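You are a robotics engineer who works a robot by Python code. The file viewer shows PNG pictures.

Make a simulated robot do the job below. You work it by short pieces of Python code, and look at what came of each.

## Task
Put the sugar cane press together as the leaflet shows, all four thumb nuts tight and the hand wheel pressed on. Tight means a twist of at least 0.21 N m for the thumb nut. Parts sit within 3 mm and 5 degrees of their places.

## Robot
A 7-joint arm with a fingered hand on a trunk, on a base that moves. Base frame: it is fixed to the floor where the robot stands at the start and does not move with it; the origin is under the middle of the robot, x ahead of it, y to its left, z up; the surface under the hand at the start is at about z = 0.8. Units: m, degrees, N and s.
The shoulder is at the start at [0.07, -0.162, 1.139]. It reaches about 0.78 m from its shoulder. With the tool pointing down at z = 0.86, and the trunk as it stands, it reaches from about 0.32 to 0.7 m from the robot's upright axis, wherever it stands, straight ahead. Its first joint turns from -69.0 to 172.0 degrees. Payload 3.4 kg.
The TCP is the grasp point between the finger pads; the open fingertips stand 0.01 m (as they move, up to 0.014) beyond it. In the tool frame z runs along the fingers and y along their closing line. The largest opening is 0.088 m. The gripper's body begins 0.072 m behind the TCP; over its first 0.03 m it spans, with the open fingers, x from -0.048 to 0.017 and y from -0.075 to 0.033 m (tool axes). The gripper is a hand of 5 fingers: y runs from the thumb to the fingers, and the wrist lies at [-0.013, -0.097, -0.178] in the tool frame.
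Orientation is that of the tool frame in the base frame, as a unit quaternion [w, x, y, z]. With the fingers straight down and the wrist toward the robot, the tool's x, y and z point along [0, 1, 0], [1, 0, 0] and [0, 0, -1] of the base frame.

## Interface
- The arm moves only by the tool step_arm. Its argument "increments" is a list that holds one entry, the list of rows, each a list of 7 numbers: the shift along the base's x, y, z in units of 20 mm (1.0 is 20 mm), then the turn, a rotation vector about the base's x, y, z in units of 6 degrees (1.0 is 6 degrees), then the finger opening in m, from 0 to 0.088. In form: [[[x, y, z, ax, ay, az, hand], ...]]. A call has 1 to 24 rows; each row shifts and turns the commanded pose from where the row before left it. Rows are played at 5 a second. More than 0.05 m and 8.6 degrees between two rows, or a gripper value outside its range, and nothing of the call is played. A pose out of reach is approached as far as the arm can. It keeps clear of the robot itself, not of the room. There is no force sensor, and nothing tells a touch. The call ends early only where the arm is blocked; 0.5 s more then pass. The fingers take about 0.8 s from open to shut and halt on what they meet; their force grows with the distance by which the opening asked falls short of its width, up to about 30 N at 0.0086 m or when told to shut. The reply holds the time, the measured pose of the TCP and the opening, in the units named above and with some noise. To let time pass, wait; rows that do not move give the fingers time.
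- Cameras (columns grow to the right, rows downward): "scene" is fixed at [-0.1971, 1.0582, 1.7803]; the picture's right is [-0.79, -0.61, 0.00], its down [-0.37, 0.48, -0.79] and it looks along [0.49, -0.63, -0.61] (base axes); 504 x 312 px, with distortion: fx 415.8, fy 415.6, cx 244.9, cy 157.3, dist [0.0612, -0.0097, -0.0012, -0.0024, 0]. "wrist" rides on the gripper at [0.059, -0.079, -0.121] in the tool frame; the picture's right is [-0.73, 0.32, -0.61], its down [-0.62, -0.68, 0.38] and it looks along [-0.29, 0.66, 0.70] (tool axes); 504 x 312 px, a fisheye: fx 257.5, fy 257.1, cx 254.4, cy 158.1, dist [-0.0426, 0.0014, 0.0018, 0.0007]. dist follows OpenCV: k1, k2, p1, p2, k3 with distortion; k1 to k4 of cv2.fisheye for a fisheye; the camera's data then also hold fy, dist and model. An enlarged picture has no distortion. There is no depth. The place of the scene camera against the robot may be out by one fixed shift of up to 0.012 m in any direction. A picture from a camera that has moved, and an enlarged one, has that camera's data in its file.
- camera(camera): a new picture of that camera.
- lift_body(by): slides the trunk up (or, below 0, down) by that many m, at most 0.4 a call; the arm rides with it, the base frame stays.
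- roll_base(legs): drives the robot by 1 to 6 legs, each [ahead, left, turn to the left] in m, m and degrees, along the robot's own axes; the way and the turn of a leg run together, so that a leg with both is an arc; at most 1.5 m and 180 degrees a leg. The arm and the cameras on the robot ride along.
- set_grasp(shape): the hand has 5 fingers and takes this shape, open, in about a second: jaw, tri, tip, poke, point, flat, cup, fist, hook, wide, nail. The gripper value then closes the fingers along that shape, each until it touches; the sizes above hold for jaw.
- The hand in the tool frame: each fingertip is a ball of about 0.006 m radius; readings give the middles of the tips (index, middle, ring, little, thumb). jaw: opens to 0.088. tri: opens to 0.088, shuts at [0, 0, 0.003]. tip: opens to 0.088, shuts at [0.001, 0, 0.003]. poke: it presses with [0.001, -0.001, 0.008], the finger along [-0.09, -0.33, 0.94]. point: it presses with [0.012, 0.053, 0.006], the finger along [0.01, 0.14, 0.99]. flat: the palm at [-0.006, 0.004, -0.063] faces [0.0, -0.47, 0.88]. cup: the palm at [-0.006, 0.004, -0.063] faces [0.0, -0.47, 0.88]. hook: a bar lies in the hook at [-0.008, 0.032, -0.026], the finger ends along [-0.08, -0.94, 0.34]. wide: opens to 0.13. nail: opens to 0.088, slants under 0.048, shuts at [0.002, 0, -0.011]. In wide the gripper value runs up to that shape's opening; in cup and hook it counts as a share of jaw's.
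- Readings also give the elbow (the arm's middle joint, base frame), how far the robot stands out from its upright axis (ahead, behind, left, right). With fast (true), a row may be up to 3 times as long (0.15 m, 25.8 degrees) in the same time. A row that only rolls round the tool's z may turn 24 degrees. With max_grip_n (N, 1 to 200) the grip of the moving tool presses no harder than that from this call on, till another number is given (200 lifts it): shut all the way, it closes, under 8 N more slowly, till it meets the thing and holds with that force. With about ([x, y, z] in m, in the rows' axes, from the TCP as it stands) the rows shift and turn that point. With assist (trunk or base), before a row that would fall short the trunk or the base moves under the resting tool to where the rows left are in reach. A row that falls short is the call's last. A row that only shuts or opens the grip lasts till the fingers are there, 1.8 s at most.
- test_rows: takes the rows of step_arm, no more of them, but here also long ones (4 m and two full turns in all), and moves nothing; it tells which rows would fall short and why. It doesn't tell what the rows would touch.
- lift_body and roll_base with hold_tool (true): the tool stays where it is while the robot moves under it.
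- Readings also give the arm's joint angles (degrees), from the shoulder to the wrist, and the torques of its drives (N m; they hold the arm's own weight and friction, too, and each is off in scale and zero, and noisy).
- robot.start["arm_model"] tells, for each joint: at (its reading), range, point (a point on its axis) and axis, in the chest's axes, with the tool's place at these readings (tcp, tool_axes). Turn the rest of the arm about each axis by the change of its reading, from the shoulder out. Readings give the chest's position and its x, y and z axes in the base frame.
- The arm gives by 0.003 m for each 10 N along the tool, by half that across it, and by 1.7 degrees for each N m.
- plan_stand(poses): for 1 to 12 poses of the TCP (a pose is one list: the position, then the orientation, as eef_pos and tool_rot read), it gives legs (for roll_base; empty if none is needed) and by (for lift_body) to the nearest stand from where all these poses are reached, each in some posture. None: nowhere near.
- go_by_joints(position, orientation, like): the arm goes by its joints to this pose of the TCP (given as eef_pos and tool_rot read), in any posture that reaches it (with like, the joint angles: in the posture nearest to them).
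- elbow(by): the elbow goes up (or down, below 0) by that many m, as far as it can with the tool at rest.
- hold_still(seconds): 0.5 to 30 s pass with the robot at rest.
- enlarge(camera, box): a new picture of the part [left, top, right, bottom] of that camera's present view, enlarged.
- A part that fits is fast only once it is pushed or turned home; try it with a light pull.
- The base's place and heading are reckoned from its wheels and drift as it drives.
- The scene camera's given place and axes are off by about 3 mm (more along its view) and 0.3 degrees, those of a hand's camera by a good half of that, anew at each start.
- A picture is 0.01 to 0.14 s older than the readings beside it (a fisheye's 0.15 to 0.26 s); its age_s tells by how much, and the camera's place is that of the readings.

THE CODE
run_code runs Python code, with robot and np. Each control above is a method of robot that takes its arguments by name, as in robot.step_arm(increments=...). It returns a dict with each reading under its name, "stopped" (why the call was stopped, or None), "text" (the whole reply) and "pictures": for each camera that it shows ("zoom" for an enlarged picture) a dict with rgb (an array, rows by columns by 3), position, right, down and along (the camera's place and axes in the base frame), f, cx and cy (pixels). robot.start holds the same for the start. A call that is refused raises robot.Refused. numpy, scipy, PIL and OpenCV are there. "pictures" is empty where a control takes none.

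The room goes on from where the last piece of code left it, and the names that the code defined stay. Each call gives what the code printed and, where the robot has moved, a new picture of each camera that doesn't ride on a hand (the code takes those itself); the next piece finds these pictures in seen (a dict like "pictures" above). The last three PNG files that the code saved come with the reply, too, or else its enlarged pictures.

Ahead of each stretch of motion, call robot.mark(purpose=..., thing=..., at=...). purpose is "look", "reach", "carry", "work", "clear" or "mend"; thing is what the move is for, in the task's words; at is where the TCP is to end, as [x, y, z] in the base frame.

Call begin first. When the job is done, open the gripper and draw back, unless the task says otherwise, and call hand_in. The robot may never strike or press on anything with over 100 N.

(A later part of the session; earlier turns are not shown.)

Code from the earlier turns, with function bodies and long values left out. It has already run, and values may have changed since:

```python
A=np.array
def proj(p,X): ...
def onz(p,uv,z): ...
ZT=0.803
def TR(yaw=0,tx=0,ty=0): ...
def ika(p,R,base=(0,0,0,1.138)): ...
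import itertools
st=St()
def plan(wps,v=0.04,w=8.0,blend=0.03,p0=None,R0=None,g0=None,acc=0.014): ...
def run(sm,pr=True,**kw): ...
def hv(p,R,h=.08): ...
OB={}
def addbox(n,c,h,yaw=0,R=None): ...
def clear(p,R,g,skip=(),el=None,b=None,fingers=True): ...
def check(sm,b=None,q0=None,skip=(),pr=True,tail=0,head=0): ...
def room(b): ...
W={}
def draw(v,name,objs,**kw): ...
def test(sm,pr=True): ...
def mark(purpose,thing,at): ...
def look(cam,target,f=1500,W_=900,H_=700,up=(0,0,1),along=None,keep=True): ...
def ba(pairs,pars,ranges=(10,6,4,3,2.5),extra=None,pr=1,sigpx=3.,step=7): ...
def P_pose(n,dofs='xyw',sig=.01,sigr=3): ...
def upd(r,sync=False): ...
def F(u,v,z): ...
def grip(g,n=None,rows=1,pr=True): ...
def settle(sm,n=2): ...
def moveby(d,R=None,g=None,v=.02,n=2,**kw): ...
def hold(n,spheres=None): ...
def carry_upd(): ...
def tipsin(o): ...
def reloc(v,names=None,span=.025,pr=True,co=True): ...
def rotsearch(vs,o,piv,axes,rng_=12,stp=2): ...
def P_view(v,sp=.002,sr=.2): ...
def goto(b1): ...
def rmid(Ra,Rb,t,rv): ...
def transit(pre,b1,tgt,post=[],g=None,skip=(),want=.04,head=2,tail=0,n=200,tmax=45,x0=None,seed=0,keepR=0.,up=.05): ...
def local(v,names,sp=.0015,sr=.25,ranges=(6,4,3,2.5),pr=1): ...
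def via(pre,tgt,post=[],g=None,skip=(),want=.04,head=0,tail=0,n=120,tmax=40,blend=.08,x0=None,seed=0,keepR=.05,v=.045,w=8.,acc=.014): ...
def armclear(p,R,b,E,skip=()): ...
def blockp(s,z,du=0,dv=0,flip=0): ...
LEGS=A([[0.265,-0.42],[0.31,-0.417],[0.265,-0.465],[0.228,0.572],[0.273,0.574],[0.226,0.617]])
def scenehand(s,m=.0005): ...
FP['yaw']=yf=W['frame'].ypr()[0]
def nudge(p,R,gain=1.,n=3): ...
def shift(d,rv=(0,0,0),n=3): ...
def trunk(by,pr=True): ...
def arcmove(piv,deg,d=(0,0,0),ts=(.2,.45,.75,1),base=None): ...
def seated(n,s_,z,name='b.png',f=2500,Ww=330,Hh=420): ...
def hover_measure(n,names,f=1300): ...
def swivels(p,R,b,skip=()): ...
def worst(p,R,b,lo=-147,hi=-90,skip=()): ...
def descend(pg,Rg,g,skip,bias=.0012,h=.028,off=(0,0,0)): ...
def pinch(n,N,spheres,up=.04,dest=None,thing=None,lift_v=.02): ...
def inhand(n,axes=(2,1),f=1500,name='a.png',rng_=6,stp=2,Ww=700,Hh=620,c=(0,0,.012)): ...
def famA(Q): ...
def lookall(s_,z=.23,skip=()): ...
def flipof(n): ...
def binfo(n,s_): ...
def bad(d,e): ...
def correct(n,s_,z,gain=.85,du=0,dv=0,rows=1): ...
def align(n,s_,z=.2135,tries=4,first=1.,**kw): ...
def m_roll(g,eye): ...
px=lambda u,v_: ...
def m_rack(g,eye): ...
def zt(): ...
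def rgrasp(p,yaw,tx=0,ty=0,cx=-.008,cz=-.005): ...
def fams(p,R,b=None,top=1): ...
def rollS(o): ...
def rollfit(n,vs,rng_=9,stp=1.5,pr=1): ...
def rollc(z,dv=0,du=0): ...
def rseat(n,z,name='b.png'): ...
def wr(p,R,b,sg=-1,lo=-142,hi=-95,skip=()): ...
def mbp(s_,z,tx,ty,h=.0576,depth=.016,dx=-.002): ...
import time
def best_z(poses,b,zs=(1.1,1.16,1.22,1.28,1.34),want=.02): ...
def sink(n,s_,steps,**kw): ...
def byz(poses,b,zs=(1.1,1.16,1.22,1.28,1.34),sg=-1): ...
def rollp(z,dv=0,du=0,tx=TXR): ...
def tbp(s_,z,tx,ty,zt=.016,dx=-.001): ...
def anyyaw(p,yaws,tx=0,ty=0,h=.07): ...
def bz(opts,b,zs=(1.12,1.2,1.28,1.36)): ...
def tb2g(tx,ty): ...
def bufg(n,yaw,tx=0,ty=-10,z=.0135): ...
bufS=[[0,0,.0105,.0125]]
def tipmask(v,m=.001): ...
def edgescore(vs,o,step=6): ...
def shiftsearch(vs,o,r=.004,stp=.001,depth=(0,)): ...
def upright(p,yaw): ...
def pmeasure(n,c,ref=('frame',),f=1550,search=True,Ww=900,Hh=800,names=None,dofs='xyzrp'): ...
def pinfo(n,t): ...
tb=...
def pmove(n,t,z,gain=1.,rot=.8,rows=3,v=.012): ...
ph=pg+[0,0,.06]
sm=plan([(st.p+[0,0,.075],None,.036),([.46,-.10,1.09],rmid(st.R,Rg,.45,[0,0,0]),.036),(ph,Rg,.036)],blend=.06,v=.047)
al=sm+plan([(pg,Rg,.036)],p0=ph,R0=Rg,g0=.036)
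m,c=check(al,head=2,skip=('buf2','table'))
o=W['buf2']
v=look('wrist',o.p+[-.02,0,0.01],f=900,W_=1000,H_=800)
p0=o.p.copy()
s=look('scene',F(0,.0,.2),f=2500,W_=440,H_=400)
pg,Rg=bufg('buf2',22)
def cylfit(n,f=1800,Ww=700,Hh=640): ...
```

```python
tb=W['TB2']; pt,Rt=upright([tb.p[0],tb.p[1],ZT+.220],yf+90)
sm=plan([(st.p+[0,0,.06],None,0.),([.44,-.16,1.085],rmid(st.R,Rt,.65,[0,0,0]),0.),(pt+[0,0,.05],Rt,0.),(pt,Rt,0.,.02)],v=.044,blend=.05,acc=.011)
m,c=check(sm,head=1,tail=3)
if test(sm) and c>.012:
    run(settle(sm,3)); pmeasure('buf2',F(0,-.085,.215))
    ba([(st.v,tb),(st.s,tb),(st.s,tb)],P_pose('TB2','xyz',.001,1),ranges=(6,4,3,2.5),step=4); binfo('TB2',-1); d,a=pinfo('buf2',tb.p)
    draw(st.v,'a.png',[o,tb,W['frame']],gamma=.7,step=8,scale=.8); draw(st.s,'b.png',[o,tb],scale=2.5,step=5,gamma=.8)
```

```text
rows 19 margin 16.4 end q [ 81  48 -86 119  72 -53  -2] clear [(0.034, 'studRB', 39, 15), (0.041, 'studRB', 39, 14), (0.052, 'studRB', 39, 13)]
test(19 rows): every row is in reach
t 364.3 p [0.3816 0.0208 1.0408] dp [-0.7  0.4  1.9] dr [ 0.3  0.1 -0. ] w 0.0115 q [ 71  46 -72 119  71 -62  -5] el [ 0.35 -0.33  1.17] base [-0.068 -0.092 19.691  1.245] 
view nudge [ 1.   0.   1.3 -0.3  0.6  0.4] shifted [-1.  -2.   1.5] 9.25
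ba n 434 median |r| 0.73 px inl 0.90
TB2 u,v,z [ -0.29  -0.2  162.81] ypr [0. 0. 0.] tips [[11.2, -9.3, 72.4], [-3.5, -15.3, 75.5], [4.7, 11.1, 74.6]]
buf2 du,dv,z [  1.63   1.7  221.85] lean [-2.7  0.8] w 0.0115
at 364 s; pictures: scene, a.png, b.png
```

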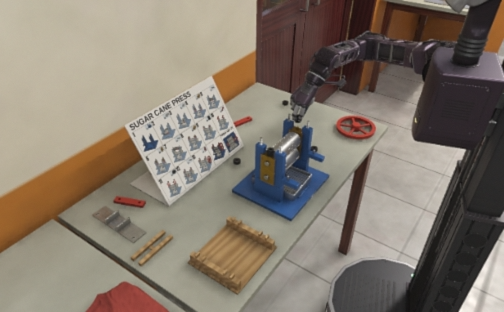

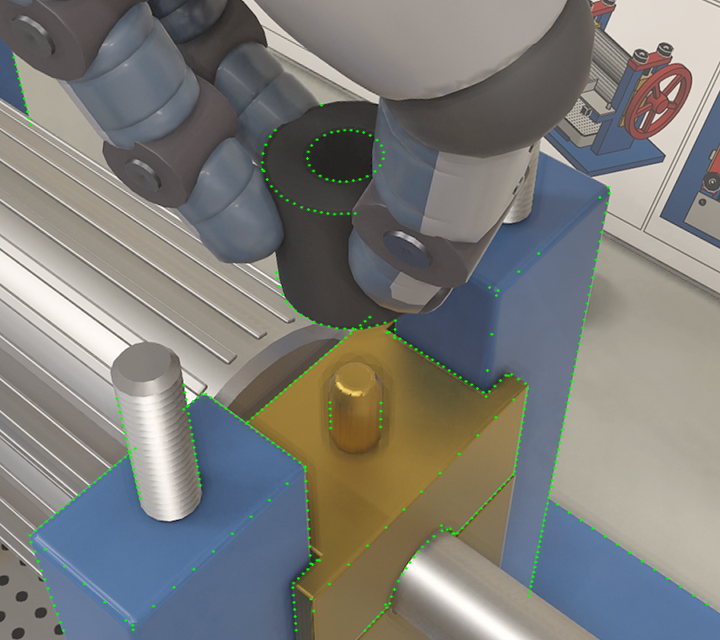

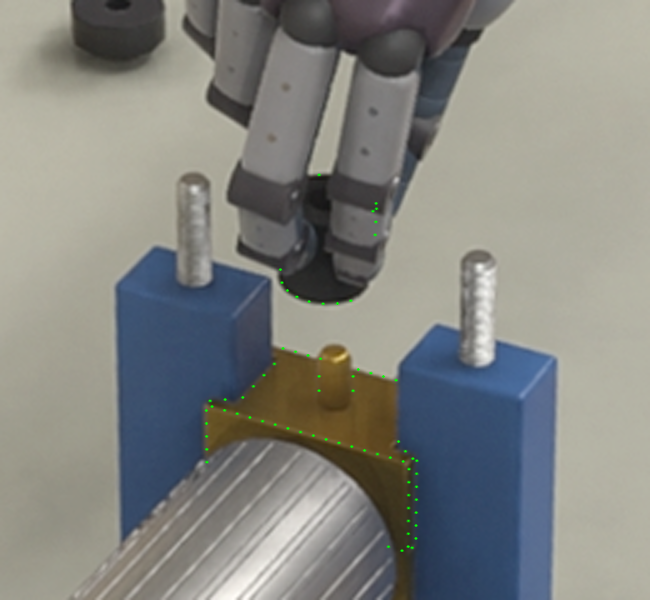

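```python
pmove('buf2',tb.p,.2055); pmeasure('buf2',F(0,-.085,.205)); d,a=pinfo('buf2',tb.p)
if np.hypot(d[0],d[1])>1.0:
    pmove('buf2',tb.p,.205,.75); pmeasure('buf2',F(0,-.085,.205)); d,a=pinfo('buf2',tb.p)
if np.hypot(d[0],d[1])<=1.1:
    trunk(-(d[2]-189.5)/1000,pr=False); upd(robot.hold_still(seconds=.5)); pmeasure('buf2',F(0,-.085,.2)); d,a=pinfo('buf2',tb.p)
draw(st.v,'a.png',[o,tb,W['frame']],gamma=.7,step=8,scale=.8); draw(st.s,'b.png',[o,tb],scale=2.5,step=5,gamma=.8)
```

```text
view nudge [-0.  -0.4  1.2 -0.4  0.5  1.8] shifted [ 0.   1.  -1.5] 9.51
buf2 du,dv,z [  0.45   0.42 205.62] lean [-0.4 -0.5] w 0.0124
view nudge [-1.1 -1.8  0.6 -2.3  0.6  0.1] shifted [-1.   1.  -1.5] 9.43
buf2 du,dv,z [ -0.3   -0.63 189.65] lean [-0.4 -0.4] w 0.0124
at 368 s; pictures: scene, a.png, b.png
```

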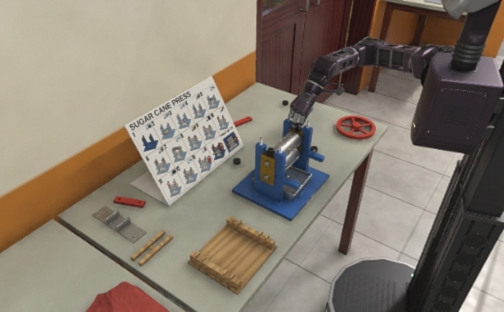

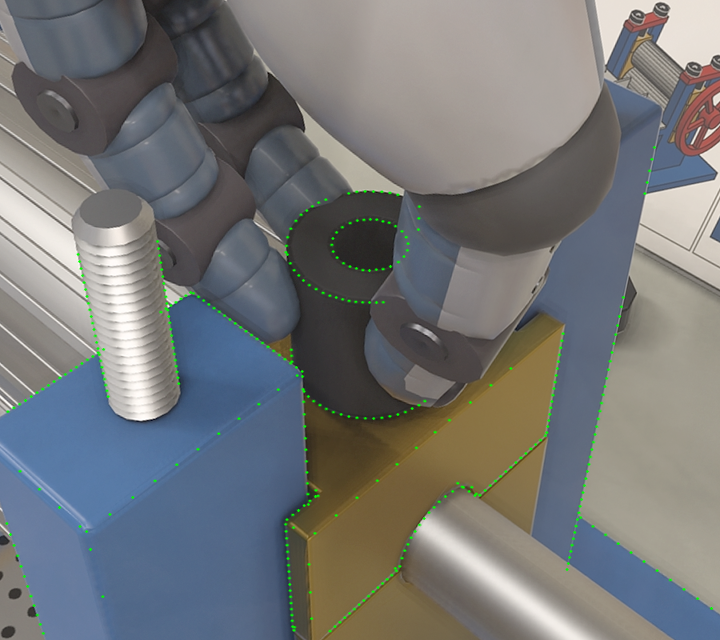

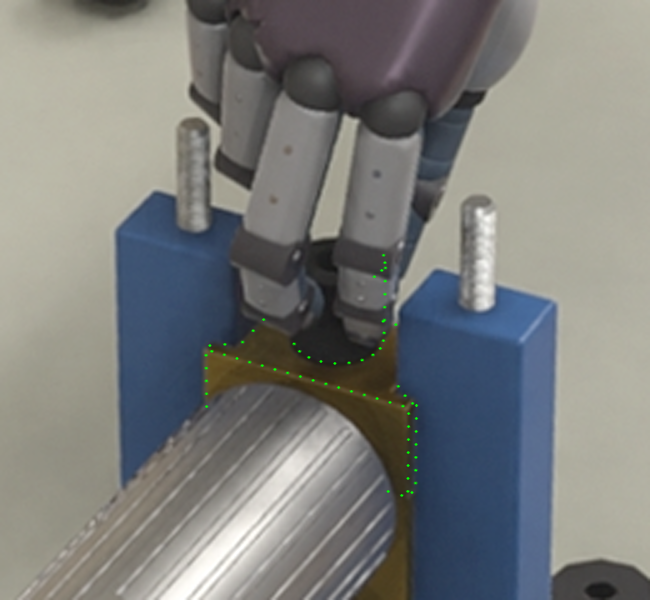

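```python
mark('clear','rubber buffer',st.mp+[0,0,.07])
grip(.036,rows=1,pr=False); st.hn=None; st.held=np.zeros((0,4)); o.p=tb.p+[0,0,.025]; o.R=np.eye(3); addbox('buf2',o.p+[0,0,.0105],[.0105,.0105,.0105],yf)
def barg(n,yaw_off,tx,ty,z=.0078):
    o=W[n]; R=TR(o.ypr()[0]+yaw_off,tx,ty); return o.p+[0,0,z]-R@[0,0,.003],R
def barp(s_,z,tx,ty,yaw=90):
    R=TR(yf+yaw,tx,ty); return F(0,s_*.0851,z+.0078)-R@[0,0,.003],R
t0=time.time()
for b in itertools.product((.0,.035,.07),(-.18,-.12,-.06),(10,20,30,40)):
    if room(b+(1.3,))<.05: continue
    a=best_z(hv(*barg('BAR2',-90,-4,-4),.07),b,(1.12,1.18,1.24))
    if a[0]<12: continue
    print(b,round(room(b+(1.18,)),3),a,byz(hv(*barg('BAR2',-90,-4,-4),.07),b),'R',byz([barp(-1,z,-4,-4) for z in(.21,.26)],b),'L',byz([barp(1,z,-4,-4) for z in(.21,.26)],b))
print('BAR1')
for b in itertools.product((.03,.09,.15),(.28,.34,.40),(-20,0,20,40,60)):
    if room(b+(1.3,))<.04: continue
    a=best_z(hv(*barg('BAR1',90,-4,-4),.07),b,(1.12,1.18,1.24,1.3)); a2=best_z(hv(*barg('BAR1',-90,-4,-4),.07),b,(1.12,1.18,1.24,1.3))
    if max(a[0],a2[0])<8: continue
    print(b,round(room(b+(1.18,)),3),a,a2,'R',byz([barp(-1,z,-4,-4) for z in(.21,.26)],b),'L',byz([barp(1,z,-4,-4) for z in(.21,.26)],b))
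```

```text
(0.0, -0.18, 30) 0.096 (13, 1.12) [16, 6, -1, -1, -1] R [22, 19, 19, 19, 22] L [31, 35, 37, 37, 35]
(0.0, -0.18, 40) 0.096 (19, 1.12) [18, 20, 6, -1, -1] R [15, 12, 12, 12, 16] L [36, 37, 37, 38, 40]
(0.0, -0.12, 30) 0.138 (22, 1.12) [21, 17, 3, -1, -1] R [14, 11, 11, 11, 15] L [37, 37, 37, 37, 40]
(0.0, -0.12, 40) 0.138 (24, 1.18) [17, 24, 15, -1, -1] R [9, 5, 5, 6, 9] L [32, 29, 29, 30, 32]
(0.0, -0.06, 20) 0.163 (17, 1.12) [20, 10, -1, -1, -1] R [15, 12, 12, 12, 15] L [36, 34, 33, 34, 36]
(0.0, -0.06, 30) 0.167 (22, 1.12) [21, 23, 9, -1, -1] R [9, 6, 6, 6, 10] L [28, 26, 25, 26, 29]
(0.0, -0.06, 40) 0.156 (26, 1.18) [19, 24, 19, 2, -1] R [-1, -1, -1, -1, -1] L [21, 18, 18, 19, 22]
(0.035, -0.18, 20) 0.07 (16, 1.12) [18, 9, -1, -1, -1] R [22, 20, 19, 20, 23] L [19, 23, 23, 23, 22]
(0.035, -0.18, 30) 0.07 (20, 1.18) [16, 18, 11, -1, -1] R [15, 12, 12, 13, 16] L [30, 33, 36, 35, 34]
(0.035, -0.18, 40) 0.07 (18, 1.18) [14, 17, 22, 6, -1] R [9, 6, 6, 6, 9] L [36, 37, 37, 37, 38]
(0.035, -0.12, 10) 0.116 (12, 1.12) [15, 5, -1, -1, -1] R [21, 18, 18, 18, 21] L [17, 21, 21, 22, 21]
(0.035, -0.12, 20) 0.116 (21, 1.12) [20, 21, 8, -1, -1] R [14, 11, 11, 11, 14] L [28, 32, 34, 34, 32]
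(0.035, -0.12, 30) 0.116 (22, 1.18) [16, 21, 21, 4, -1] R [8, 4, 4, 4, 8] L [34, 32, 32, 32, 35]
(0.035, -0.12, 40) 0.116 (24, 1.24) [14, 17, 23, 15, -1] R [2, -1, -1, -1, 2] L [27, 24, 24, 24, 27]
(0.035, -0.06, 10) 0.134 (21, 1.12) [23, 14, -1, -1, -1] R [14, 11, 11, 11, 15] L [27, 30, 32, 33, 31]
(0.035, -0.06, 20) 0.134 (25, 1.18) [20, 24, 15, -1, -1] R [8, 5, 4, 5, 8] L [30, 27, 27, 27, 30]
(0.035, -0.06, 30) 0.142 (23, 1.24) [18, 21, 27, 10, -1] R [2, -1, -1, -1, 3] L [23, 20, 20, 20, 23]
(0.035, -0.06, 40) 0.131 (28, 1.24) [14, 21, 27, 20, -1] R [-1, -1, -1, -1, -1] L [16, 13, 12, 13, 16]
(0.07, -0.12, 10) 0.096 (20, 1.12) [19, 21, 10, -1, -1] R [14, 11, 11, 11, 15] L [15, 19, 20, 20, 20]
(0.07, -0.12, 20) 0.096 (20, 1.24) [17, 19, 21, 8, -1] R [8, 4, 4, 5, 8] L [26, 30, 31, 31, 31]
(0.07, -0.12, 30) 0.096 (20, 1.24) [12, 17, 20, 21, -1] R [1, -1, -1, -1, 2] L [30, 27, 27, 27, 30]
(0.07, -0.12, 40) 0.096 (20, 1.24) [10, 13, 19, 25, 10] R [-1, -1, -1, -1, -1] L [22, 19, 19, 19, 23]
(0.07, -0.06, 10) 0.111 (24, 1.18) [19, 23, 19, 2, -1] R [7, 4, 4, 4, 8] L [25, 28, 29, 29, 30]
(0.07, -0.06, 20) 0.11 (25, 1.24) [17, 19, 24, 16, -1] R [1, -1, -1, -1, 1] L [25, 22, 22, 22, 25]
(0.07, -0.06, 30) 0.116 (24, 1.24) [14, 17, 23, 26, 6] R [-1, -1, -1, -1, -1] L [17, 15, 14, 15, 18]
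(0.07, -0.06, 40) 0.111 (24, 1.24) [11, 15, 20, 26, 15] R [-1, -1, -1, -1, -1] L [11, 8, 7, 8, 11]
BAR1
at 369 s; pictures: scene
```

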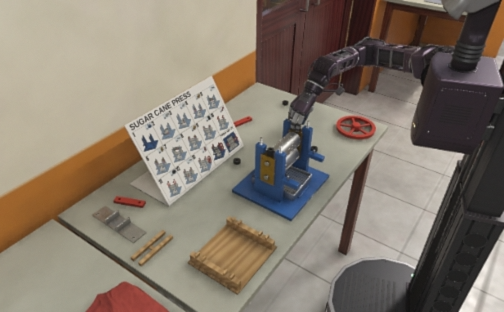

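```python
print(LEGS, W['BAR1'],W['BAR1'].s,W['FT'],W['FT'].s,OB['H'][:2])
t0=time.time(); out=[]
def anym(poses,b):
    m=99
    for p,R in poses:
        Q,mm,E=ika(p,R,b)
        if not len(mm): return -1
        c=armclear(p,R,b,E); m=min(m,(mm+np.minimum(c-.02,0)*500).max())
    return m
for nm,ps in(('-65,0',hv(*barg('BAR1',-90,-3,0),.06)),('-65,12',hv(*barg('BAR1',-90,-3,12),.06)),('115',hv(*barg('BAR1',90,5,-12),.06)),('long',hv(*barg('BAR1',0,-3,0),.06))):
    print(nm,clear(*ps[0],.04,('BAR1','table'))); out=[]
    for b in itertools.product((-.04,.03,.1,.17),(.2,.28,.36,.44,.55,.7,.8),(-60,-30,0,30,60,90),(1.12,1.2,1.3)):
        if room(b)<.035: continue
        m=anym(ps,b)
        if m>3: out.append((round(m),b,round(room(b),3)))
    print(sorted(out,reverse=True)[:8],round(time.time()-t0))
```

```text
[[ 0.265 -0.42 ]
 [ 0.31  -0.417]
 [ 0.265 -0.465]
 [ 0.228  0.572]
 [ 0.273  0.574]
 [ 0.226  0.617]] p=[0.7312 0.4947 0.8013] ypr=[24.68  0.    0.  ] {'a': np.float64(0.05204357578763007), 'b': np.float64(0.01191677707674711), 't': np.float64(0.011457837570383015), 'ha': np.float64(0.03614045855474206), 'hr': np.float64(0.004916529873130405)} p=[0.6844 0.5773 0.8013] ypr=[1.36 0.   0.  ] {'a': np.float64(0.09823176124078423), 'b': np.float64(0.026127119984667782), 't': np.float64(0.003505972538453438), 'ha': np.float64(0.08528040698972238), 'hb': np.float64(0.014111221882901535), 'w': np.float64(0.026034776893150032), 'h': np.float64(0.025172247886046058), 'wt': np.float64(0.0017859194747546297), 'hr': np.float64(0.00512768078732937)} (array([0.5242, 0.5819, 0.8073]), array([0.0215, 0.075 , 0.006 ]))
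-65,0 (0.013922928487105997, 'FT', 22)
[(9, (0.03, 0.28, 90, 1.12), np.float64(0.048))] 0
-65,12 (0.01584166125011254, 'FT', 22)
[(29, (0.03, 0.28, 90, 1.12), np.float64(0.048)), (16, (-0.04, 0.44, 90, 1.12), np.float64(0.037)), (13, (0.03, 0.28, 90, 1.2), np.float64(0.048)), (13, (-0.04, 0.44, 60, 1.12), np.float64(0.037)), (10, (0.03, 0.28, 60, 1.12), np.float64(0.085)), (7, (-0.04, 0.36, 90, 1.12), np.float64(0.08)), (6, (0.03, 0.2, 90, 1.12), np.float64(0.051))] 0
115 (-0.05085841018329883, 'leafback', 36)
[] 0
long (-0.003081880028863268, 'leaflet', 34)
[(43, (0.03, 0.2, 90, 1.12), np.float64(0.051)), (38, (0.03, 0.28, 90, 1.2), np.float64(0.048)), (36, (0.03, 0.28, 90, 1.12), np.float64(0.048)), (35, (0.03, 0.28, 60, 1.12), np.float64(0.085)), (32, (0.03, 0.28, 60, 1.2), np.float64(0.091)), (29, (0.1, 0.28, 30, 1.2), np.float64(0.057)), (28, (0.03, 0.2, 60, 1.12), np.float64(0.063)), (28, (-0.04, 0.44, 60, 1.12), np.float64(0.037))] 1
at 369 s; pictures: none, as the robot has not moved
```

```python
for ty in(4,8,12):
    ps=hv(*barg('BAR1',-90,-3,ty),.06); out=[]
    for b in itertools.product((0,.03,.06,.09,.12),(.22,.26,.3,.34,.38),(50,65,80,95,110),(1.1,1.14,1.18)):
        if room(b)<.04: continue
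        m=anym(ps,b)
        if m>3: out.append((round(m),b,float(round(room(b),3))))
    out.sort(reverse=True); print(ty,out[:6])
fams(*barg('BAR1',-90,-3,8),b=out[0][1])
```

```text
4 [(32, (0.03, 0.34, 80, 1.1), 0.043), (25, (0.06, 0.3, 65, 1.1), 0.056), (25, (0.03, 0.34, 80, 1.14), 0.043), (23, (0.03, 0.34, 65, 1.1), 0.043), (22, (0.03, 0.3, 80, 1.1), 0.06), (20, (0.06, 0.3, 65, 1.14), 0.056)]
8 [(35, (0.03, 0.34, 80, 1.1), 0.043), (32, (0.03, 0.34, 80, 1.14), 0.043), (30, (0.03, 0.34, 65, 1.1), 0.043), (28, (0.03, 0.3, 80, 1.1), 0.06), (27, (0.06, 0.3, 65, 1.1), 0.056), (26, (0.06, 0.3, 65, 1.14), 0.056)]
12 [(37, (0.03, 0.34, 80, 1.14), 0.043), (37, (0.03, 0.34, 80, 1.1), 0.043), (35, (0.03, 0.3, 80, 1.1), 0.06), (31, (0.03, 0.34, 65, 1.1), 0.043), (30, (0.03, 0.34, 80, 1.18), 0.043), (29, (0.03, 0.34, 65, 1.14), 0.043)]
   32 [  75   27  111   62 -123  -47   77] [0.41 0.6  1.06] q3 range 71.0 130.0
   2 [ 99  43 145  62 160 -37 118] [0.45 0.56 1.15] q3 range 145.0 145.0
   10 [ 94  38 137  62  -1  36 -73] [0.44 0.57 1.14] q3 range 137.0 145.0
   32 [  75   27  111   62   57   47 -103] [0.41 0.6  1.06] q3 range 71.0 134.0
   5 [  97   77 -142   62   78  -73  141] [0.51 0.42 1.13] q3 range -142.0 -109.0
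   5 [  97   77 -142   62 -102   73  -39] [0.51 0.42 1.13] q3 range -142.0 -109.0
at 369 s; pictures: none, as the robot has not moved
```

```python
def famm(poses,b,sel):
    m=99
    for p,R in poses:
        Q,mm,E=ika(p,R,b)
        if not len(mm): return -1
        k=sel(Q)
        if not k.any(): return -1
        c=armclear(p,R,b,E[k]); m=min(m,(mm[k]+np.minimum(c-.02,0)*500).max())
    return m
usual=lambda Q:(Q[:,2]<-40)&(Q[:,0]>5)
def srch(ps,sel,xs=(0,.03,.06,.09,.12),ys=(.22,.26,.3,.34,.38),hs=(20,35,50,65,80,95),zs=(1.1,1.16,1.22,1.28),top=4,mr=.04):
    out=[]
    for b in itertools.product(xs,ys,hs,zs):
        if room(b)<mr: continue
        m=famm(ps,b,sel)
        if m>2: out.append((round(m),b,float(round(room(b),3))))
    out.sort(reverse=True); return out[:top]
for tx,ty in((-3,8),(-3,14),(5,8),(5,14),(-8,14)):
    print(tx,ty,srch(hv(*barg('BAR1',-90,tx,ty),.06),usual))
for tx,ty in((0,10),(10,10),(-10,10),(0,18)):
    p,R=barg('BAR1',0,tx,ty); print('long',tx,ty,clear(p,R,.088,('BAR1','table')),srch(hv(p,R,.06),usual,top=2))
```

```text
-3 8 [(13, (0, 0.34, 95, 1.1), 0.063), (12, (0, 0.34, 95, 1.16), 0.063), (9, (0.03, 0.34, 80, 1.22), 0.043), (6, (0.06, 0.3, 65, 1.22), 0.056)]
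-3 14 [(21, (0, 0.34, 95, 1.16), 0.063), (21, (0, 0.34, 95, 1.1), 0.063), (12, (0, 0.3, 95, 1.16), 0.066), (12, (0, 0.3, 95, 1.1), 0.066)]
5 8 [(21, (0, 0.34, 95, 1.1), 0.063), (12, (0.03, 0.34, 80, 1.22), 0.043), (12, (0, 0.3, 95, 1.1), 0.066), (11, (0.06, 0.3, 65, 1.22), 0.056)]
5 14 [(30, (0, 0.34, 95, 1.1), 0.063), (23, (0, 0.34, 95, 1.16), 0.063), (21, (0, 0.3, 95, 1.1), 0.066), (16, (0, 0.3, 95, 1.16), 0.066)]
-8 14 [(14, (0, 0.34, 95, 1.16), 0.063), (13, (0, 0.34, 95, 1.1), 0.063), (8, (0.03, 0.3, 80, 1.22), 0.06), (7, (0.03, 0.34, 80, 1.22), 0.043)]
long 0 10 (-0.0204508379181071, 'leaflet', 34) [(44, (0.06, 0.3, 65, 1.16), 0.056), (42, (0.06, 0.26, 65, 1.16), 0.058)]
long 10 10 (-0.027644122646228134, 'leaflet', 35) [(23, (0.06, 0.3, 65, 1.16), 0.056), (22, (0.09, 0.3, 50, 1.16), 0.043)]
long -10 10 (-0.026436154024821253, 'leaflet', 34) [(51, (0.06, 0.3, 65, 1.22), 0.056), (50, (0.03, 0.3, 65, 1.16), 0.074)]
long 0 18 (-0.030793705052771292, 'leaflet', 35) [(39, (0.06, 0.3, 65, 1.16), 0.056), (38, (0.09, 0.3, 50, 1.16), 0.043)]
at 369 s; pictures: none, as the robot has not moved
```

```python
STUD={'RF':(-.036,-.0851),'RB':(.036,-.0851),'LF':(-.036,.0851),'LB':(.036,.0851)}
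def yr(p,b,th=6):
    ys=list(range(-90,200,10)); ok=[]
    for y in ys:
        Q,m,E=ika(p,TR(y),b); k=(Q[:,2]<-20)&(Q[:,0]>0) if len(m) else []
        ok.append(bool(len(m) and k.any() and m[k].max()>th))
    best=(0,0,0); i=0
    while i<len(ys):
        if ok[i]:
            j=i
            while j+1<len(ys) and ok[j+1]: j+=1
            best=max(best,(ys[j]-ys[i],ys[i],ys[j])); i=j+1
        else: i+=1
    return best[1:]
out=[]
for b in itertools.product((-.24,-.18,-.12,-.06),(-.1,0,.1,.2),(0,15,30),(1.3,1.42)):
    r_=[yr(F(*STUD[k],.235),b) for k in STUD]; out.append((sum(a[1]-a[0] for a in r_),b,r_))
out.sort(reverse=True)
for o_ in out[:12]: print(o_)
print(st.r['trunk travel left (down, up)'],st.base, st.r["joints allow a turn about the tool's z of"])
```

```text
(810, (-0.06, 0.2, 0, 1.42), [(-20, 190), (-70, 130), (0, 190), (-60, 150)])
(810, (-0.06, 0.2, 0, 1.3), [(0, 150), (-40, 130), (-90, 180), (-70, 150)])
(780, (-0.06, 0.1, 15, 1.42), [(0, 190), (-30, 170), (10, 190), (-50, 160)])
(780, (-0.12, 0.1, 30, 1.42), [(-10, 190), (-40, 150), (0, 190), (-50, 150)])
(780, (-0.12, 0, 30, 1.42), [(0, 190), (-50, 150), (-40, 170), (-50, 130)])
(770, (-0.12, 0.2, 15, 1.42), [(-30, 160), (-70, 120), (-10, 180), (-60, 140)])
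(770, (-0.12, 0.1, 15, 1.42), [(-10, 170), (-60, 130), (-50, 170), (-60, 120)])
(760, (-0.06, 0.2, 15, 1.42), [(-10, 190), (-30, 160), (10, 190), (-20, 170)])
(760, (-0.06, 0.1, 15, 1.3), [(50, 170), (-10, 150), (-70, 190), (-60, 160)])
(760, (-0.06, 0.1, 0, 1.3), [(-10, 170), (-60, 140), (-30, 170), (-40, 140)])
(760, (-0.12, 0.2, 0, 1.42), [(-60, 140), (-80, 100), (-60, 150), (-60, 110)])
(750, (-0.06, 0, 30, 1.42), [(20, 190), (0, 190), (0, 190), (-40, 160)])
[-0.716, 0.224] (np.float64(-0.06885737371111399), np.float64(-0.09161638198586623), np.float64(19.691165636935484), np.float64(1.2289)) [50.0, -170.0]
at 369 s; pictures: none, as the robot has not moved
```

```python
pg,Rg=barg('BAR2',-90,-2,-4); ph=pg+[0,0,.065]; b1=(.04,-.095,24,1.17)
print(byz(hv(pg,Rg,.07),b1[:3]),byz([barp(1,z,-2,-4) for z in(.21,.26)],b1[:3]),byz([barp(-1,z,-2,-4) for z in(.21,.26)],b1[:3]),clear(pg,Rg,.04,('BAR2','table')))
wA,b1,wB=transit([(st.p+[0,0,.065],None,.038)],b1,(ph,Rg),post=[(pg,Rg,.04)],g=.04,skip=('BAR2','table'),want=.035,head=2,up=.0)
print([(w[0].round(3)) for w in wA+wB])
```

```text
[18, 23, 17, -1, -1] [33, 32, 31, 32, 34] [8, 5, 5, 5, 8] (0.019242586912005755, 'leaflet', 37)
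score 0.7 A [ 0.45 -0.02  1.11] B [ 0.64 -0.07  0.98]
rows 8 15 margin 22.1 after drive [0.55 0.01 1.05] clear [(0.037, 'studRF', 4), (0.071, 'studRB', 4), (0.061, 'leaflet', 2)] room 0.132 end q [  80   35 -114   60   52  -54   88]
test(23 rows): every row is in reach
[array([0.381, 0.018, 1.072]), array([ 0.447, -0.023,  1.109]), array([ 0.638, -0.066,  0.979]), array([ 0.744, -0.122,  0.877])]
at 369 s; pictures: scene
```

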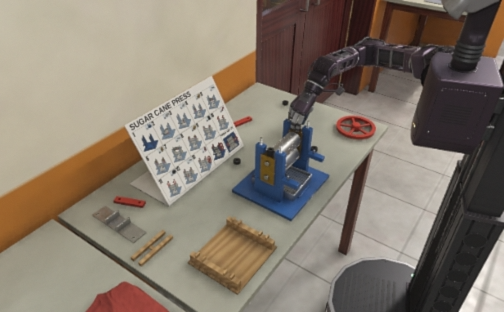

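```python
pg,Rg=barg('BAR2',-90,-2,0); ph=pg+[0,0,.065]; print(clear(pg,Rg,.04,('BAR2','table')))
mark('reach','red bar',pg); run(plan(wA,blend=.08),pr=False); goto(b1)
def relocview(names,f=420,span=.025,name='a.png'):
    cam=st.mp+st.mR@[.059,-.079,-.121]; al=st.mR@[-.29,.66,.70]; tg=cam+al*.3
    v=look('wrist',tg,f=f,W_=1000,H_=760); reloc(v,names,span=span); draw(v,name,[W[k] for k in names],step=6,gamma=.85,scale=.8); return v
v=relocview(['BAR2','nutD','nutB','nutC','frame','nutA'])
```

```text
(0.028885335862412487, 'leaflet', 37)
t 373.2 p [0.5469 0.0164 1.1121] dp [0. 0. 0.] dr [0. 0. 0.] w 0.0396 q [ 84  51 -72 117  68 -71  22] el [ 0.47 -0.32  1.22] base [ 0.038 -0.094 24.691  1.234] 
t 374.6 p [0.5464 0.016  1.0468] dp [0. 0. 0.] dr [0. 0. 0.] w 0.0396 q [ 84  51 -72 117  68 -71  22] el [ 0.47 -0.32  1.16] base [ 0.038 -0.093 24.691  1.172] 
ba n 244 median |r| 0.52 px inl 0.95
reloc shift mm [1.1 0.1 0. ] deg 0.19
at 375 s; pictures: scene, a.png
```

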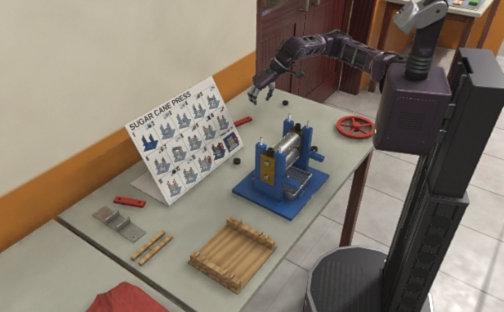

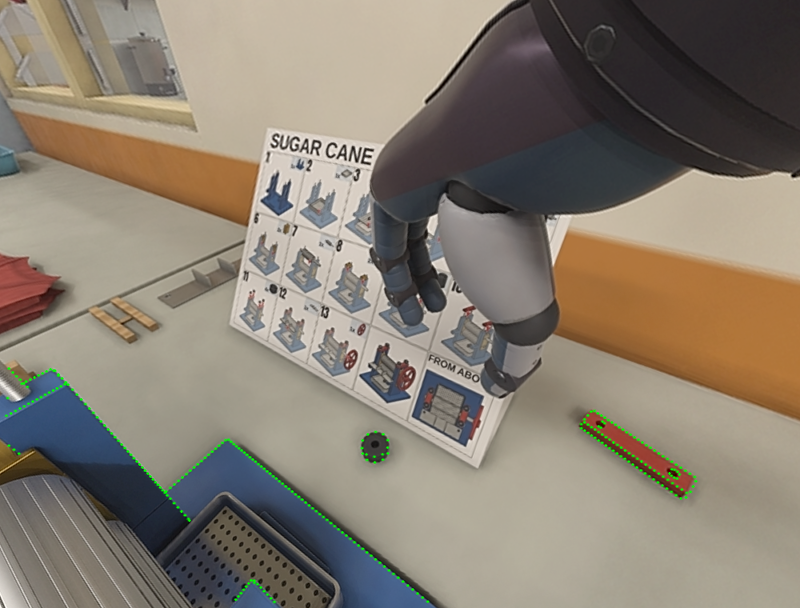

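```python
c,h,R=OB['leaflet']; corners=A([c+R@[0,a*h[1],b_*h[2]] for a,b_ in((1,-1),(-1,-1),(-1,1),(1,1))]); print(corners.round(3),(proj(v,corners)*.8).round(), onz(v,A([478,468])/.8,ZT).round(3))
sm=plan([(wB[0][0]+[0,-.015,0],wB[0][1],.04),(ph,Rg,.04)],blend=.08,v=.045); al=sm+plan([(pg,Rg,.04)],p0=ph,R0=Rg,g0=.04); m,c=check(al,skip=('BAR2','table'))
if test(al) and c>.02:
    run(settle(sm,3)); o=W['BAR2']
    v=look('wrist',o.p+[0,0,0.005],f=900,W_=1000,H_=800); p0=o.p.copy(); shiftsearch([v],o,.004); o.p=onz(v,proj(v,o.p)[0],ZT); ba([(v,o)],P_pose('BAR2','xyw',.002,1.5),ranges=(6,4,3,2.5)); print(o,(o.p-p0)*1000)
    draw(v,'a.png',[o],step=7,gamma=.85,scale=.8)
```

```text
[[0.617 0.423 0.803]
 [0.629 0.003 0.803]
 [0.779 0.007 1.065]
 [0.767 0.427 1.065]] [[233. 325.]
 [480. 472.]
 [592. 176.]
 [272. 128.]] [0.632 0.007 0.801]
rows 18 margin 23.6 end q [  80   38 -115   63   51  -50   92] clear [(0.029, 'leaflet', 37, 17), (0.032, 'leaflet', 37, 16), (0.04, 'leaflet', 37, 15)]
test(18 rows): every row is in reach
t 378.0 p [ 0.743  -0.1217  0.8777] dp [-0.7  0.1  0.6] dr [-0.   0.3  0. ] w 0.0396 q [ 66  43 -72  72  36 -72  74] el [ 0.47 -0.29  1.08] base [ 0.041 -0.093 24.877  1.169] 
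shifted [-3.  1.  0.] 5.0
ba n 190 median |r| 0.14 px inl 0.98
p=[ 0.7452 -0.1188  0.8013] ypr=[75.45  0.    0.  ] [1.3824 2.9979 0.    ]
at 378 s; pictures: scene, a.png
```

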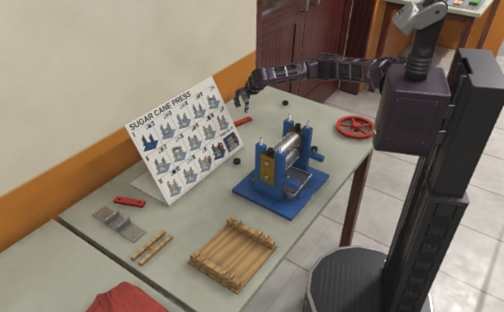

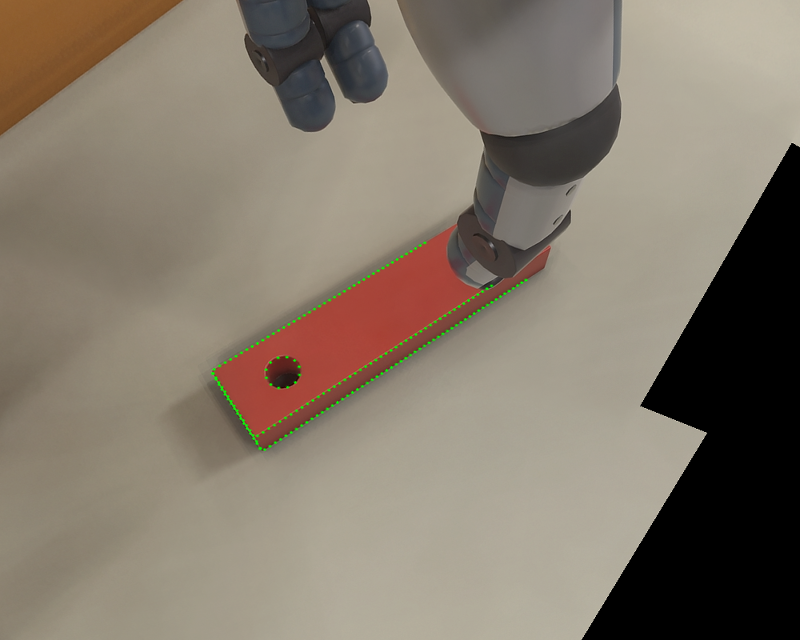

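```python
pg,Rg=barg('BAR2',-90,-2,0); descend(pg,Rg,.04,('BAR2','table'),bias=.0002)
if st.mp[2]-pg[2]>.0014: moveby([0,0,pg[2]-st.mp[2]],n=1,pr=False)
print(tipsin(o)[[0,1,4]].tolist())
barS=[[x,0,.006,.012] for x in(-.04,-.02,0,.02,.04)]
pinch('BAR2',15,barS,up=.03,dest=barp(1,.211,-2,0)[0],thing='red bar')
upd(robot.hold_still(seconds=.5)); carry_upd()
def barfit(n):
    o=W[n]; v=look('wrist',o.p,f=900,W_=900,H_=700); tipmask(v); s=look('scene',o.p,f=2500,W_=300,H_=220); scenehand(s); rotsearch([v],o,st.mp,[o.R[:,2],o.R[:,1]],6,1.5)
    ba([(v,o),(s,o),(s,o)],P_pose(n,'xyzrpw',.0015,2),ranges=(12,8,5,3,2.5),step=5); hold(n); print(o,'w',st.r['gripper_width'],tipsin(o)[[0,1,4]].tolist()); st.v,st.s=v,s
barfit('BAR2'); draw(st.v,'a.png',[o],gamma=.8,step=8,scale=.9); draw(st.s,'b.png',[o],scale=2.5,step=5,gamma=.8)
```

```text
rows 6 margin 29.7 end q [  81   38 -115   63   51  -50   92] clear [(0.027, 'leaflet', 37, 5), (0.029, 'leaflet', 37, 4), (0.032, 'leaflet', 37, 3)]
test(6 rows): every row is in reach
at grasp: err mm [ 0.4 -0.9 -0.2] q [ 62.  39. -75.  63.  34. -63.  75.] el [ 0.45 -0.27  1.05]
[[6.8, -25.1, 8.0], [-7.8, -26.2, 8.5], [-0.7, 25.7, 7.9]]
in hand [ 0.8839 -0.9337 10.5066] [-178.4    0.1    0.1]
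w 0.018 [[6.9, -14.8, 6.2], [-8.8, -15.8, 8.0], [-1.1, 16.1, 8.1]]
turned (np.float64(1.5), np.float64(3.0))
ba n 325 median |r| 0.33 px inl 0.90
in hand [ 0.4971 -2.9529 10.6071] [-178.    -1.5    0.6]
p=[ 0.7416 -0.1176  0.8316] ypr=[74.82  1.59  0.4 ] w 0.0184 [[7.2, -16.7, 8.3], [-8.6, -16.7, 8.2], [-1.1, 14.1, 8.1]]
at 383 s; pictures: scene, a.png, b.png
```

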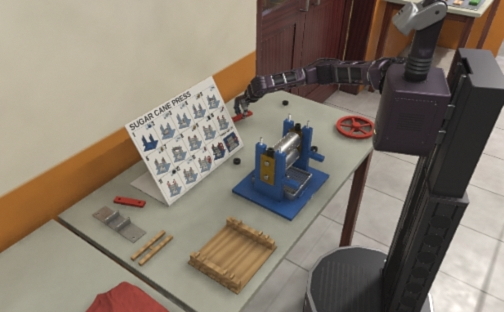

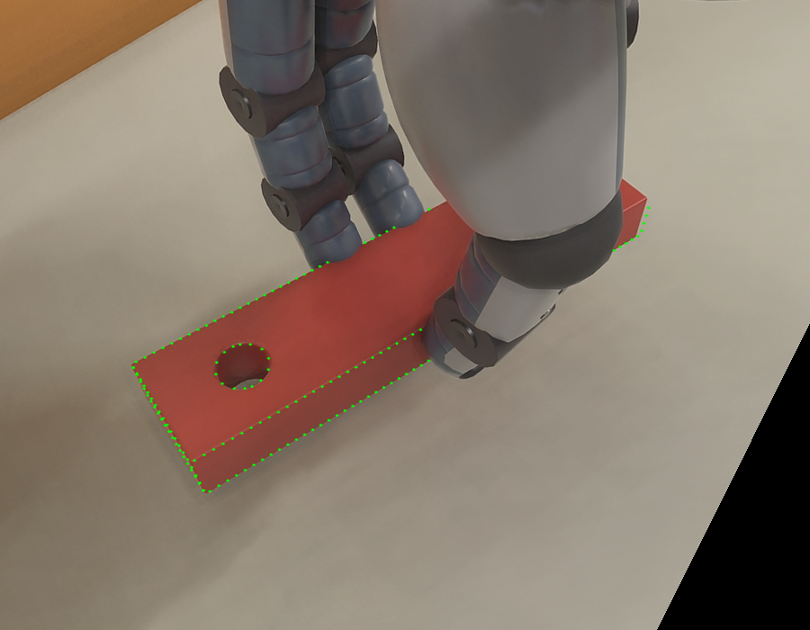

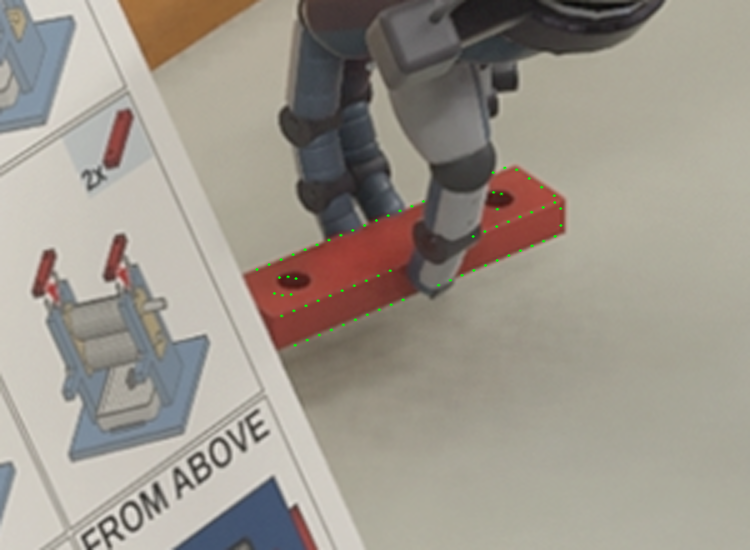

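```python
pt,Rt=blockp(1,.248,flip=180)
sm=via([(st.p+[-.01,-.01,.05],None,0.)],(pt+[0,0,.025],Rt),post=[(pt,Rt,0.)],want=.03,head=2,tail=0,v=.042,acc=.011)
print(A([p for p,_,_ in sm]).round(3)[::2].tolist())
```

```text
via [0.565 0.038 1.051] [ 0.5 -1.   0.   0. ]
rows 21 margin 21.9 end q [ 112   20 -104  108   96  -41   23] clear [(0.029, 'studLF', 43, 15), (0.03, 'studLF', 43, 16), (0.031, 'studLB', 39, 17)]
test(21 rows): every row is in reach
[[0.743, -0.121, 0.851], [0.729, -0.121, 0.896], [0.681, -0.076, 0.943], [0.632, -0.027, 0.989], [0.582, 0.021, 1.031], [0.529, 0.068, 1.057], [0.472, 0.115, 1.068], [0.418, 0.16, 1.078], [0.385, 0.186, 1.084]]
at 383 s; pictures: scene
```

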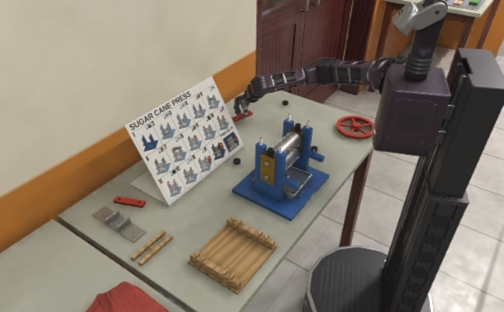

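```python
sm=plan([(st.p+[-.01,-.01,.05],None,0.),([.565,.038,1.06],rmid(st.R,Rt,.55,[0,0,0]),0.),(pt+[0,0,.03],Rt,0.),(pt,Rt,0.,.015)],v=.042,blend=.06,acc=.011); m,c=check(sm,head=2,tail=3); assert test(sm) and c>.02
run(settle(sm,3))
def bmeasure(n,s_,rs=True):
    o=W[n]; carry_upd(); c=F(0,s_*.085,.232); v=look('wrist',c,f=1000,W_=1050,H_=800); s=look('scene',c,f=2500,W_=320,H_=260); scenehand(s); tipmask(v)
    local(v,['frame'],pr=0,ranges=(30,20,12,6,4,3)); ba([(s,W['frame'])],P_view(s,.0005,.03),ranges=(3,2.5),pr=0); print('view nudge',(v['nudge']*1000).round(1),end=' ')
    if rs: shiftsearch([v,s],o,r=.003); rotsearch([v,s],o,o.p.copy(),[o.R[:,2],o.R[:,1]],3,1.5)
    ba([(v,o),(s,o),(s,o),(s,o)],P_pose(n,'xyzrpw',.002,2),ranges=(10,6,4,3,2.5),step=5,pr=0)
    st.hp=(o.p-st.mp)@st.mR; st.hR=st.mR.T@o.R; st.held=np.c_[st.hp+st.hs[:,:3]@st.hR.T,st.hs[:,3]]; st.v,st.s=v,s
    return binfo(n,s_)
d,e=bmeasure('BAR2',1); draw(st.v,'a.png',[o,W['frame']],gamma=.8,step=8,scale=.85); draw(st.s,'b.png',[o],scale=2.5,step=5,gamma=.8)
```

```text
rows 20 margin 22.4 end q [ 112   20 -104  108   96  -41   23] clear [(0.034, 'studLF', 43, 16), (0.036, 'studLB', 40, 15), (0.036, 'leaflet', 43, 4)]
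test(20 rows): every row is in reach
t 387.8 p [0.3805 0.1913 1.0595] dp [ 0.1  0.9 -0.5] dr [ 0.   0.1 -0.1] w 0.018 q [ 92  20 -80 108  83 -63  22] el [ 0.48 -0.15  1.19] base [ 0.039 -0.093 24.877  1.169] 
view nudge [ 0.3 -0.3  0.2 -0.2 -3.3  5.2] shifted [0. 0. 0.] 9.52
turned (np.float64(1.5), np.float64(0.0))
BAR2 u,v,z [ -0.12   1.7  246.38] ypr [1.4  1.31 0.5 ] tips [[6.7, -16.2, 9.2], [-9.1, -15.7, 9.4], [-0.7, 14.9, 9.4]]
at 388 s; pictures: scene, a.png, b.png
```

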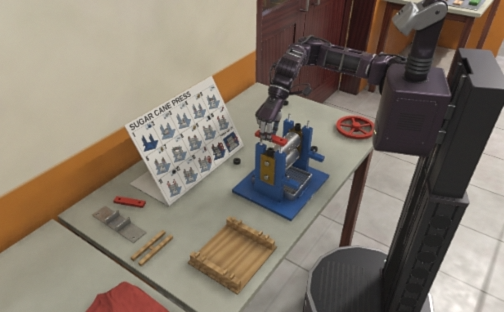

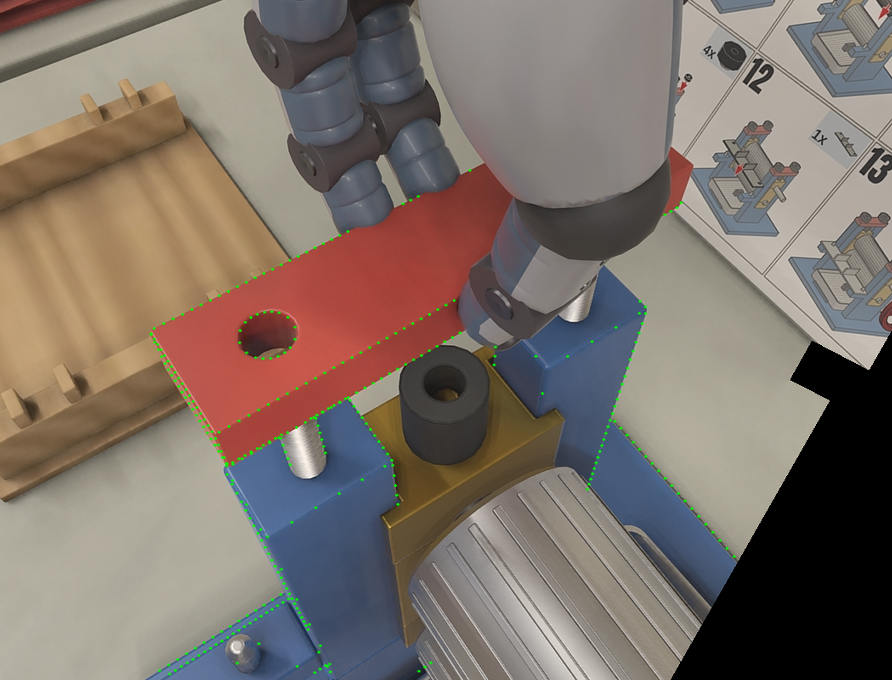

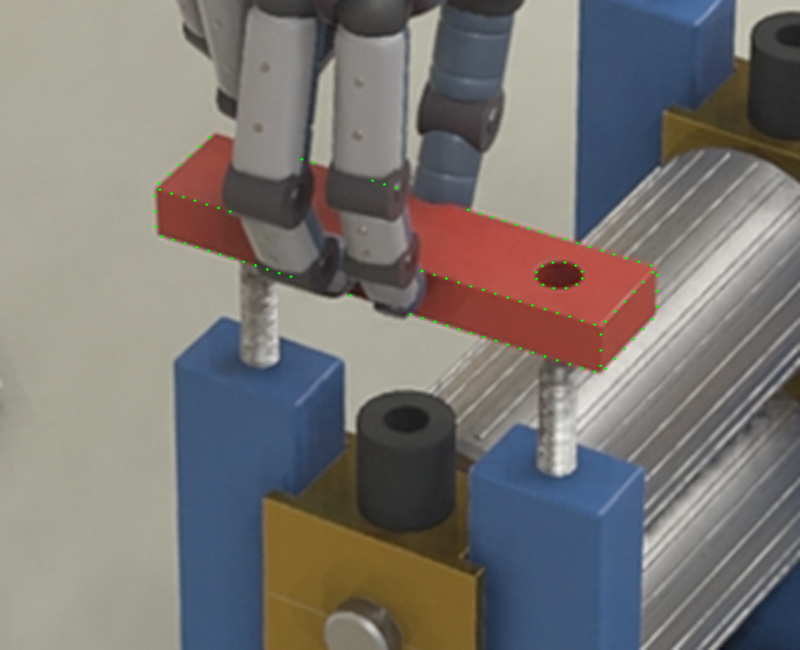

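```python
def holeerr(d,e): return float(np.hypot(d[0],abs(d[1])+abs(e[0])*.63))
def baralign(n,s_,tries=3):
    for i in range(tries):
        correct(n,s_,.2402,1. if i==0 else .75); d,e=bmeasure(n,s_)
        if holeerr(d,e)<1.0 and abs(e[1])<2: return True,d,e
    return False,d,e
ok,d,e=baralign('BAR2',1)
if ok:
    trunk(-.010,pr=False); upd(robot.hold_still(seconds=.5)); d,e=bmeasure('BAR2',1)
draw(st.v,'a.png',[o,W['frame']],gamma=.8,step=8,scale=.85); draw(st.s,'b.png',[o],scale=2.5,step=5,gamma=.8)
```

```text
view nudge [ 0.2 -1.1  0.6 -1.6  0.7  5. ] shifted [ 0. -1.  0.] 9.98
turned (np.float64(0.0), np.float64(0.0))
BAR2 u,v,z [ -0.2    0.78 241.19] ypr [ 0.34 -0.06  0.03] tips [[6.5, -15.7, 8.4], [-9.2, -15.3, 8.6], [-0.9, 15.3, 8.5]]
view nudge [-0.2  0.   1.2 -1.3  0.   3.6] shifted [1. 0. 0.] 9.95
turned (np.float64(0.0), np.float64(1.5))
BAR2 u,v,z [ -1.01  -1.3  239.39] ypr [-1.05 -0.31  0.04] tips [[6.3, -16.5, 9.3], [-8.7, -16.3, 9.3], [-0.8, 14.5, 9.3]]
view nudge [-0.4 -0.1  0.7  0.6 -4.5 -0.6] shifted [-1.  1.  0.] 10.0
turned (np.float64(0.0), np.float64(0.0))
BAR2 u,v,z [ -0.23  -0.94 239.51] ypr [-0.12  0.08 -0.26] tips [[5.3, -16.5, 9.7], [-9.7, -16.2, 9.6], [-1.7, 14.5, 9.7]]
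at 391 s; pictures: scene, a.png, b.png
```

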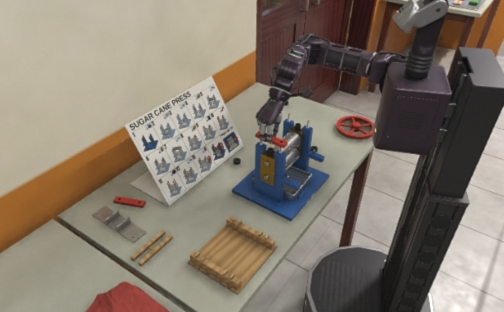

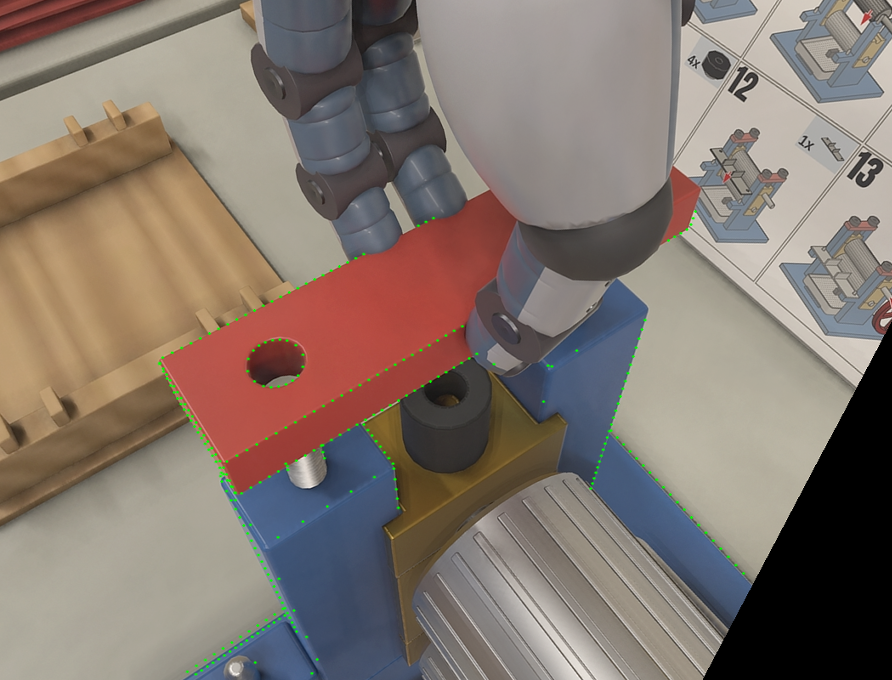

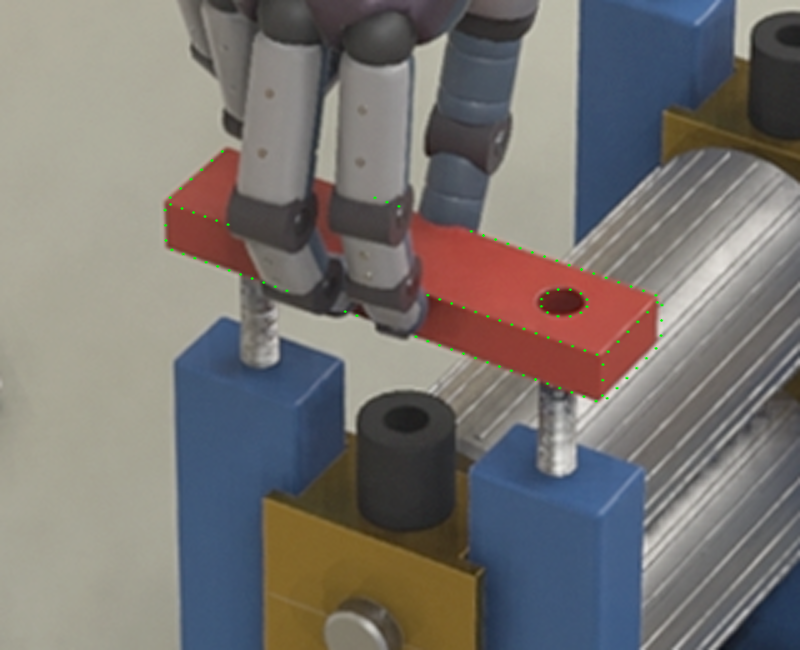

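```python
def barsink(n,s_):
    z=(W[n].p[2]-ZT)*1000
    trunk(-.009,pr=False); upd(robot.hold_still(seconds=.5)); d,e=bmeasure(n,s_)
    if abs(d[2]-(z-9))>2 or abs(e[1])>2.5 or abs(e[2])>3: print('STOP'); return False
    trunk(-(d[2]-212)/1000,pr=False); upd(robot.hold_still(seconds=.5)); d,e=bmeasure(n,s_); return d[2]<215
ok=barsink('BAR2',1)
draw(st.v,'a.png',[o,W['frame']],gamma=.8,step=8,scale=.85); draw(st.s,'b.png',[o],scale=2.5,step=5,gamma=.8)
```

```text
view nudge [-0.9 -1.2 -1.3  0.8 -3.9  0.4] shifted [-1.  0.  0.] 9.97
turned (np.float64(0.0), np.float64(0.0))
BAR2 u,v,z [ -0.3    0.03 230.12] ypr [-0.14  0.06  0.24] tips [[4.5, -16.5, 9.0], [-10.5, -16.2, 8.9], [-2.6, 14.5, 9.3]]
view nudge [ 0.  -1.   0.1  0.5  0.8 -0.1] shifted [ 0. -1.  0.] 9.69
turned (np.float64(0.0), np.float64(0.0))
BAR2 u,v,z [ -0.32   0.26 212.24] ypr [-0.12  0.04  0.39] tips [[5.7, -15.1, 9.4], [-9.3, -14.8, 9.4], [-1.4, 15.9, 9.8]]
at 393 s; pictures: scene, a.png, b.png
```

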